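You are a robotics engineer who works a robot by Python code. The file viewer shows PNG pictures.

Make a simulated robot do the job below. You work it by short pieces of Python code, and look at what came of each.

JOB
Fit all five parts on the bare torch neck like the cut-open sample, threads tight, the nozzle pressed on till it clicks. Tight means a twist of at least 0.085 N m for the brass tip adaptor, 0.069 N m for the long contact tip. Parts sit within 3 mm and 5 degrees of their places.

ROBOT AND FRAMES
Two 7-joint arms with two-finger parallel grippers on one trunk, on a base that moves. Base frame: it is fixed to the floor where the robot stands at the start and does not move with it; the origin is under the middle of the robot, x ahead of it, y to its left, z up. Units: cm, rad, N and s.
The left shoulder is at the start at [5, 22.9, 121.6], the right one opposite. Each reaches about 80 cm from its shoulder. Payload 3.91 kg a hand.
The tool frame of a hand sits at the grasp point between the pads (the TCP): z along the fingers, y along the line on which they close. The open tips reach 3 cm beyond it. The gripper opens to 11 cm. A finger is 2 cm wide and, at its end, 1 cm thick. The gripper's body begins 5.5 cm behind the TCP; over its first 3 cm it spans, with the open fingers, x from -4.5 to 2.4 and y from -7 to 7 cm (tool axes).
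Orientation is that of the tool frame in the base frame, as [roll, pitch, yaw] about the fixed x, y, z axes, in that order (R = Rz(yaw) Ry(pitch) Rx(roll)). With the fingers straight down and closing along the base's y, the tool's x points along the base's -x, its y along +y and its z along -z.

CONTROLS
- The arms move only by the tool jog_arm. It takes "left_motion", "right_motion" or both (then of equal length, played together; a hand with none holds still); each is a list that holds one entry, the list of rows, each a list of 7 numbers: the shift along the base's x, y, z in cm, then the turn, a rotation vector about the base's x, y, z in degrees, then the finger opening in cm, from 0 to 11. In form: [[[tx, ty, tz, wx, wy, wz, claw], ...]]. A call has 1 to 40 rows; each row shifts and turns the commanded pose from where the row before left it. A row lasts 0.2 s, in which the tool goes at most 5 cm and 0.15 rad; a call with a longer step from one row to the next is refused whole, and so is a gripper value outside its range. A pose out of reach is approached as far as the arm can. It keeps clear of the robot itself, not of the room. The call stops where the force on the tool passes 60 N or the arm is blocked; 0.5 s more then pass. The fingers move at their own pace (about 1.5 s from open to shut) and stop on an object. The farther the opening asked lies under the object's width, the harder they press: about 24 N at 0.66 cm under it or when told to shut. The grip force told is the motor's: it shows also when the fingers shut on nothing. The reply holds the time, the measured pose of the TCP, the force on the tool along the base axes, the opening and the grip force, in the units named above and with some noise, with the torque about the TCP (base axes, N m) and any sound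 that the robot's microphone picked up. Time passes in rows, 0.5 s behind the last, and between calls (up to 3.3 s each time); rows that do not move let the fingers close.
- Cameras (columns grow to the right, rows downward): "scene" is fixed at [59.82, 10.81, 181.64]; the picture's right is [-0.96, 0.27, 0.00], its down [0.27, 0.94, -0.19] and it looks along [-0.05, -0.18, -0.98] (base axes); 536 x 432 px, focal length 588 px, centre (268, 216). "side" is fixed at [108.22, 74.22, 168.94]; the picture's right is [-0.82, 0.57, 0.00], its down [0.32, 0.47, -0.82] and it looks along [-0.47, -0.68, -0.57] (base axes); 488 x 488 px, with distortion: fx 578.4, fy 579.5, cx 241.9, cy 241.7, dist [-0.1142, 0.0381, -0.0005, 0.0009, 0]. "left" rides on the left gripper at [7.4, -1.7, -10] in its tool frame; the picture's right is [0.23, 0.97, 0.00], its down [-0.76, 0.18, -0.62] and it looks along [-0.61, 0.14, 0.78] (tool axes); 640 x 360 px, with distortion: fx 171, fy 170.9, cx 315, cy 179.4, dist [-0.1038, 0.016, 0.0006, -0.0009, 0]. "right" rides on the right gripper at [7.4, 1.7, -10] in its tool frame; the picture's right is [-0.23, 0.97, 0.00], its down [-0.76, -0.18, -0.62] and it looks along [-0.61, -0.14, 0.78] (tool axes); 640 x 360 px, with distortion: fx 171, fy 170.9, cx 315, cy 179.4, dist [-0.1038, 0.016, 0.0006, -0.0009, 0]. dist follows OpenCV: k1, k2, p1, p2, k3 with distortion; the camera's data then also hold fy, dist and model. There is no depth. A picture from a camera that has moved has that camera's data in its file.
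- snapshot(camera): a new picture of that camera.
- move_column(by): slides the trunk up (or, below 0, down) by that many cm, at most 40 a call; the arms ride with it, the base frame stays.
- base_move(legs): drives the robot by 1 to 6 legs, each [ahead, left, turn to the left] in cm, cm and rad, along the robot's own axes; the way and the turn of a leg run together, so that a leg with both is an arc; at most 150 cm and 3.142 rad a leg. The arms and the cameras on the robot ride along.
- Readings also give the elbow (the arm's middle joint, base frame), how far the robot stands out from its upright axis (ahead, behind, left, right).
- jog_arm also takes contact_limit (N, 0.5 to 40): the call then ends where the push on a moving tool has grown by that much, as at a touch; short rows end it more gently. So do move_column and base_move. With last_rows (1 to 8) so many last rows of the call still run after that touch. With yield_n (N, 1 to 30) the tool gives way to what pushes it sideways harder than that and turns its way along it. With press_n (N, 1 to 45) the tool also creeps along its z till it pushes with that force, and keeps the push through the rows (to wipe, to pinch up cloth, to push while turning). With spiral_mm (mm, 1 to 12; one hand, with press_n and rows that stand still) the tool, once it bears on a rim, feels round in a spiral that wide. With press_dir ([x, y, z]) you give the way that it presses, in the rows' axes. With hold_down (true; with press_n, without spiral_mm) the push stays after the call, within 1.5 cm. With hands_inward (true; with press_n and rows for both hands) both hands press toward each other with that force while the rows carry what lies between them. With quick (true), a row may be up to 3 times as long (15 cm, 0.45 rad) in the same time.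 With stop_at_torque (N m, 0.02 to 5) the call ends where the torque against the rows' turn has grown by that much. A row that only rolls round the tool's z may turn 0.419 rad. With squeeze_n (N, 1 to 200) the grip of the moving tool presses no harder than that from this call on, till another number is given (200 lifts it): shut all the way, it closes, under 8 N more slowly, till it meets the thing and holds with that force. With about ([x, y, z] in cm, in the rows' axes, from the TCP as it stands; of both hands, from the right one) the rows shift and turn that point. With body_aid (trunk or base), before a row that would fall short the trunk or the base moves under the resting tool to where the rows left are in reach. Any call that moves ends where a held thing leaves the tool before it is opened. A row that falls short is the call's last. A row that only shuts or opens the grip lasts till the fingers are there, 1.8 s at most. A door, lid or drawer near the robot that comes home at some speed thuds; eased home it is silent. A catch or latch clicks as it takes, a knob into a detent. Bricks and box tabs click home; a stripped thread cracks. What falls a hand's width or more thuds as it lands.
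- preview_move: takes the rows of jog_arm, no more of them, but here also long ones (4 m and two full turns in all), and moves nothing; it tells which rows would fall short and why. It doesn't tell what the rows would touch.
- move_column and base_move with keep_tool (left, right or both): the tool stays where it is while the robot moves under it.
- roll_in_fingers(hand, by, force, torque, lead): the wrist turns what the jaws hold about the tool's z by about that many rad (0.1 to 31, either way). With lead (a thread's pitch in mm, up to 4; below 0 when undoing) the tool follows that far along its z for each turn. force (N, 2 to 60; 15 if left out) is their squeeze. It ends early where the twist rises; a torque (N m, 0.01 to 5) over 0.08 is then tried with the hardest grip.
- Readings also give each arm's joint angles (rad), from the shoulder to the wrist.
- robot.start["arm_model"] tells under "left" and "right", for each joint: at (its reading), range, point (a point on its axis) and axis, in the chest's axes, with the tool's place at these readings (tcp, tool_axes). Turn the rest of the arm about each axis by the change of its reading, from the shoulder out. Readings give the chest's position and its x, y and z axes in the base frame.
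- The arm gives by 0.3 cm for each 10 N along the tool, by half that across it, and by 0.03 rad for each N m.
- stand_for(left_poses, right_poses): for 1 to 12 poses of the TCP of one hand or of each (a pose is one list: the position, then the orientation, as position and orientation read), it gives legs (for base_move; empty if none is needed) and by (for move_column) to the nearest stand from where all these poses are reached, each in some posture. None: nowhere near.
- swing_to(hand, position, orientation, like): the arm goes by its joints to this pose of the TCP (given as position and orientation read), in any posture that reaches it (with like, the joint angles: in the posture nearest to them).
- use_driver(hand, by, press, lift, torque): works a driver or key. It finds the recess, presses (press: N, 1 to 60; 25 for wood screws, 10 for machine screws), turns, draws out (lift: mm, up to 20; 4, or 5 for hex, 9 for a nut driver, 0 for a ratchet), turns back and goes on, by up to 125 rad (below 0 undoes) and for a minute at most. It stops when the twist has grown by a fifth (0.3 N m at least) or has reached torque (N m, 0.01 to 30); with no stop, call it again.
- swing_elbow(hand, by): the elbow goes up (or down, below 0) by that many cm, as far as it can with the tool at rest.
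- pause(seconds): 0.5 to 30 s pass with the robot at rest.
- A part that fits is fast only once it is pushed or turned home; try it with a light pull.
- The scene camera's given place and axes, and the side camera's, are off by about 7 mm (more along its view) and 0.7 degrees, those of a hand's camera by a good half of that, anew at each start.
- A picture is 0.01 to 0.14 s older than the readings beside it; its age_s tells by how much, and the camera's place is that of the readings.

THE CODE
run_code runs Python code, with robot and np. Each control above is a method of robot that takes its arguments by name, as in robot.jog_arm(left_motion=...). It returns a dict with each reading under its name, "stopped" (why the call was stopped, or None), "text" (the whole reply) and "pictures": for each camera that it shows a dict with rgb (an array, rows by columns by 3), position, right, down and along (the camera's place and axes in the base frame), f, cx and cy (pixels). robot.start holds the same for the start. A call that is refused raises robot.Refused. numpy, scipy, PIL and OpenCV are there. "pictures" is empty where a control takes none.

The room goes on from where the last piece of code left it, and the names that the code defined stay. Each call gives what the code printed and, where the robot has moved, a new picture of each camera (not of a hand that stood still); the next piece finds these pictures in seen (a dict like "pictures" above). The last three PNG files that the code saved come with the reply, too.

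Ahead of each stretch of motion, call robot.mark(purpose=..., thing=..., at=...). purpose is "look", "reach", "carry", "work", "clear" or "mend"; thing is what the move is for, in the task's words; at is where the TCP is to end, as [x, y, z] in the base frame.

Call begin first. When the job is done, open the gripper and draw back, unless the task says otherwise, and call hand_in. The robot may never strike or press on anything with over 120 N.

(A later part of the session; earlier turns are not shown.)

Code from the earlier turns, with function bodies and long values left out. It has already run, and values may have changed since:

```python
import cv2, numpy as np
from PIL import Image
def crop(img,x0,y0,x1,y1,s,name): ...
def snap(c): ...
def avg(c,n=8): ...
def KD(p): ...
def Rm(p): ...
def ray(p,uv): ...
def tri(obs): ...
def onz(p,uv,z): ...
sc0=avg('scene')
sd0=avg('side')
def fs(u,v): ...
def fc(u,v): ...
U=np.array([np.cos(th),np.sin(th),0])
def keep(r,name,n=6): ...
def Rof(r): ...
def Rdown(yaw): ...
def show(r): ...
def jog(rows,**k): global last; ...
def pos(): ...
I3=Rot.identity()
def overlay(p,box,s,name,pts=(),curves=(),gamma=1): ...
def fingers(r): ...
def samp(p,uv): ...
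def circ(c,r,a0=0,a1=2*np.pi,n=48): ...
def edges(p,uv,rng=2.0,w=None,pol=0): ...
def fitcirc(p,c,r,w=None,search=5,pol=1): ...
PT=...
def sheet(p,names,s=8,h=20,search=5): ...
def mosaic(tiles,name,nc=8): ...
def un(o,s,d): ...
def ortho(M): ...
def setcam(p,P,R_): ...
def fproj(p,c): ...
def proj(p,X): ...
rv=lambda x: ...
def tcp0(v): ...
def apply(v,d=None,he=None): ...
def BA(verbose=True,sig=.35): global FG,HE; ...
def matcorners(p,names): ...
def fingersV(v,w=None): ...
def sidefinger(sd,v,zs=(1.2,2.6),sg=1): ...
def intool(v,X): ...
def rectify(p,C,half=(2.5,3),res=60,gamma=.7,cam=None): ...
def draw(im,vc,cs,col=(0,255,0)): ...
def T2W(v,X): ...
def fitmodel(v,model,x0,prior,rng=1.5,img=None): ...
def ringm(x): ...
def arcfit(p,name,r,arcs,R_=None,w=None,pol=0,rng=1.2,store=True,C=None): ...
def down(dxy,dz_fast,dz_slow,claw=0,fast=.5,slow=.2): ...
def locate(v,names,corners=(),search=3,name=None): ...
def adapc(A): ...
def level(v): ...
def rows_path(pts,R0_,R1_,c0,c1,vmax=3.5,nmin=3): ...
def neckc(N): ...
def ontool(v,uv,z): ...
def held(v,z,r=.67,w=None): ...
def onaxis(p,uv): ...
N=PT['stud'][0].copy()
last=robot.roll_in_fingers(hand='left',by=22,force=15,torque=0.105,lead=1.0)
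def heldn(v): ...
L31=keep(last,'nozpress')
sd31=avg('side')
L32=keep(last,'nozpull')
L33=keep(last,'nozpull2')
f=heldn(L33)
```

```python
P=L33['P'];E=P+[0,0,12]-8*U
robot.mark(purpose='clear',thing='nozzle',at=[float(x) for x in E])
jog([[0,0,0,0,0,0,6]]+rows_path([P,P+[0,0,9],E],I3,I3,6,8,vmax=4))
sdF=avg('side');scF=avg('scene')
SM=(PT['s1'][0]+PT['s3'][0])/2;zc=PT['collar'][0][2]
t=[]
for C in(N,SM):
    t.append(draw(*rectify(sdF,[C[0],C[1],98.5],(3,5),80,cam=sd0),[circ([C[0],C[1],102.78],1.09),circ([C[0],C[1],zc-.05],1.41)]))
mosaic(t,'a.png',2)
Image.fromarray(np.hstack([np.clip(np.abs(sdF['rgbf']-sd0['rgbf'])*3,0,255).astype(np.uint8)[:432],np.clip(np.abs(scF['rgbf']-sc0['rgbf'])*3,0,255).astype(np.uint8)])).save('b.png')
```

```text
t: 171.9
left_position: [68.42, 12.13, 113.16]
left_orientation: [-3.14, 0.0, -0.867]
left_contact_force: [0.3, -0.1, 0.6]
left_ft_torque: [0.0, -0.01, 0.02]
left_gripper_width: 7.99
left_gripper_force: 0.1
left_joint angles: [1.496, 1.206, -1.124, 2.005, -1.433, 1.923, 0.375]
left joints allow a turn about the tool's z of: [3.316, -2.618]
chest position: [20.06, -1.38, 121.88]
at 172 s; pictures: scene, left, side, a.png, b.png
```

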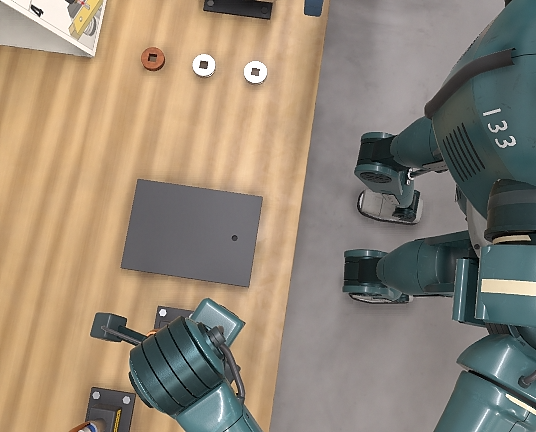

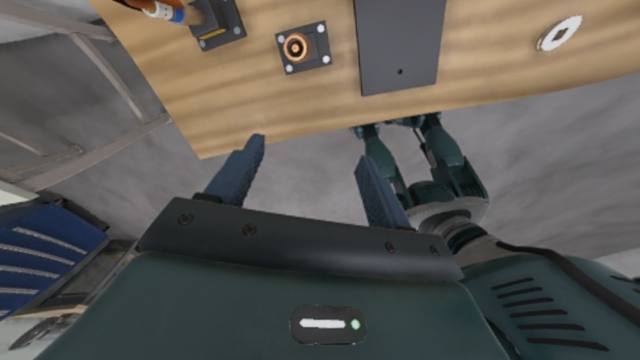

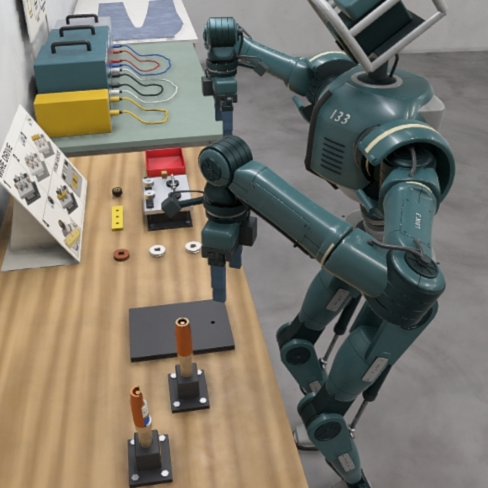

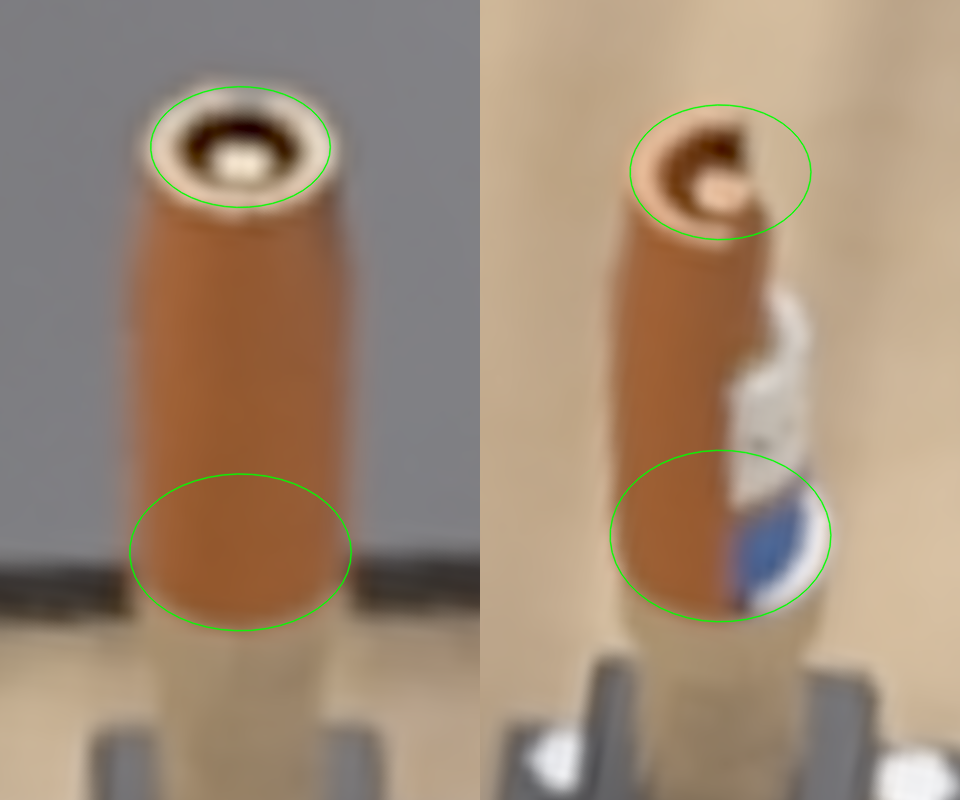

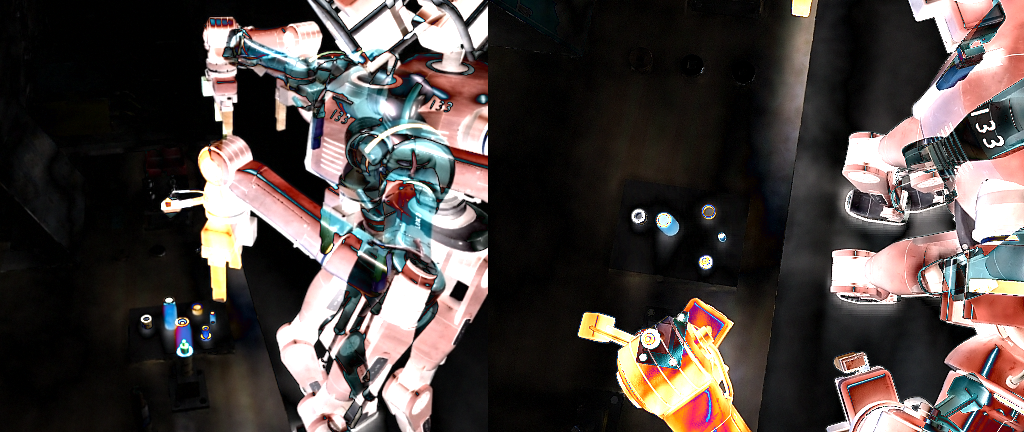

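Request:
hand_in()

```text
Handed in.
```

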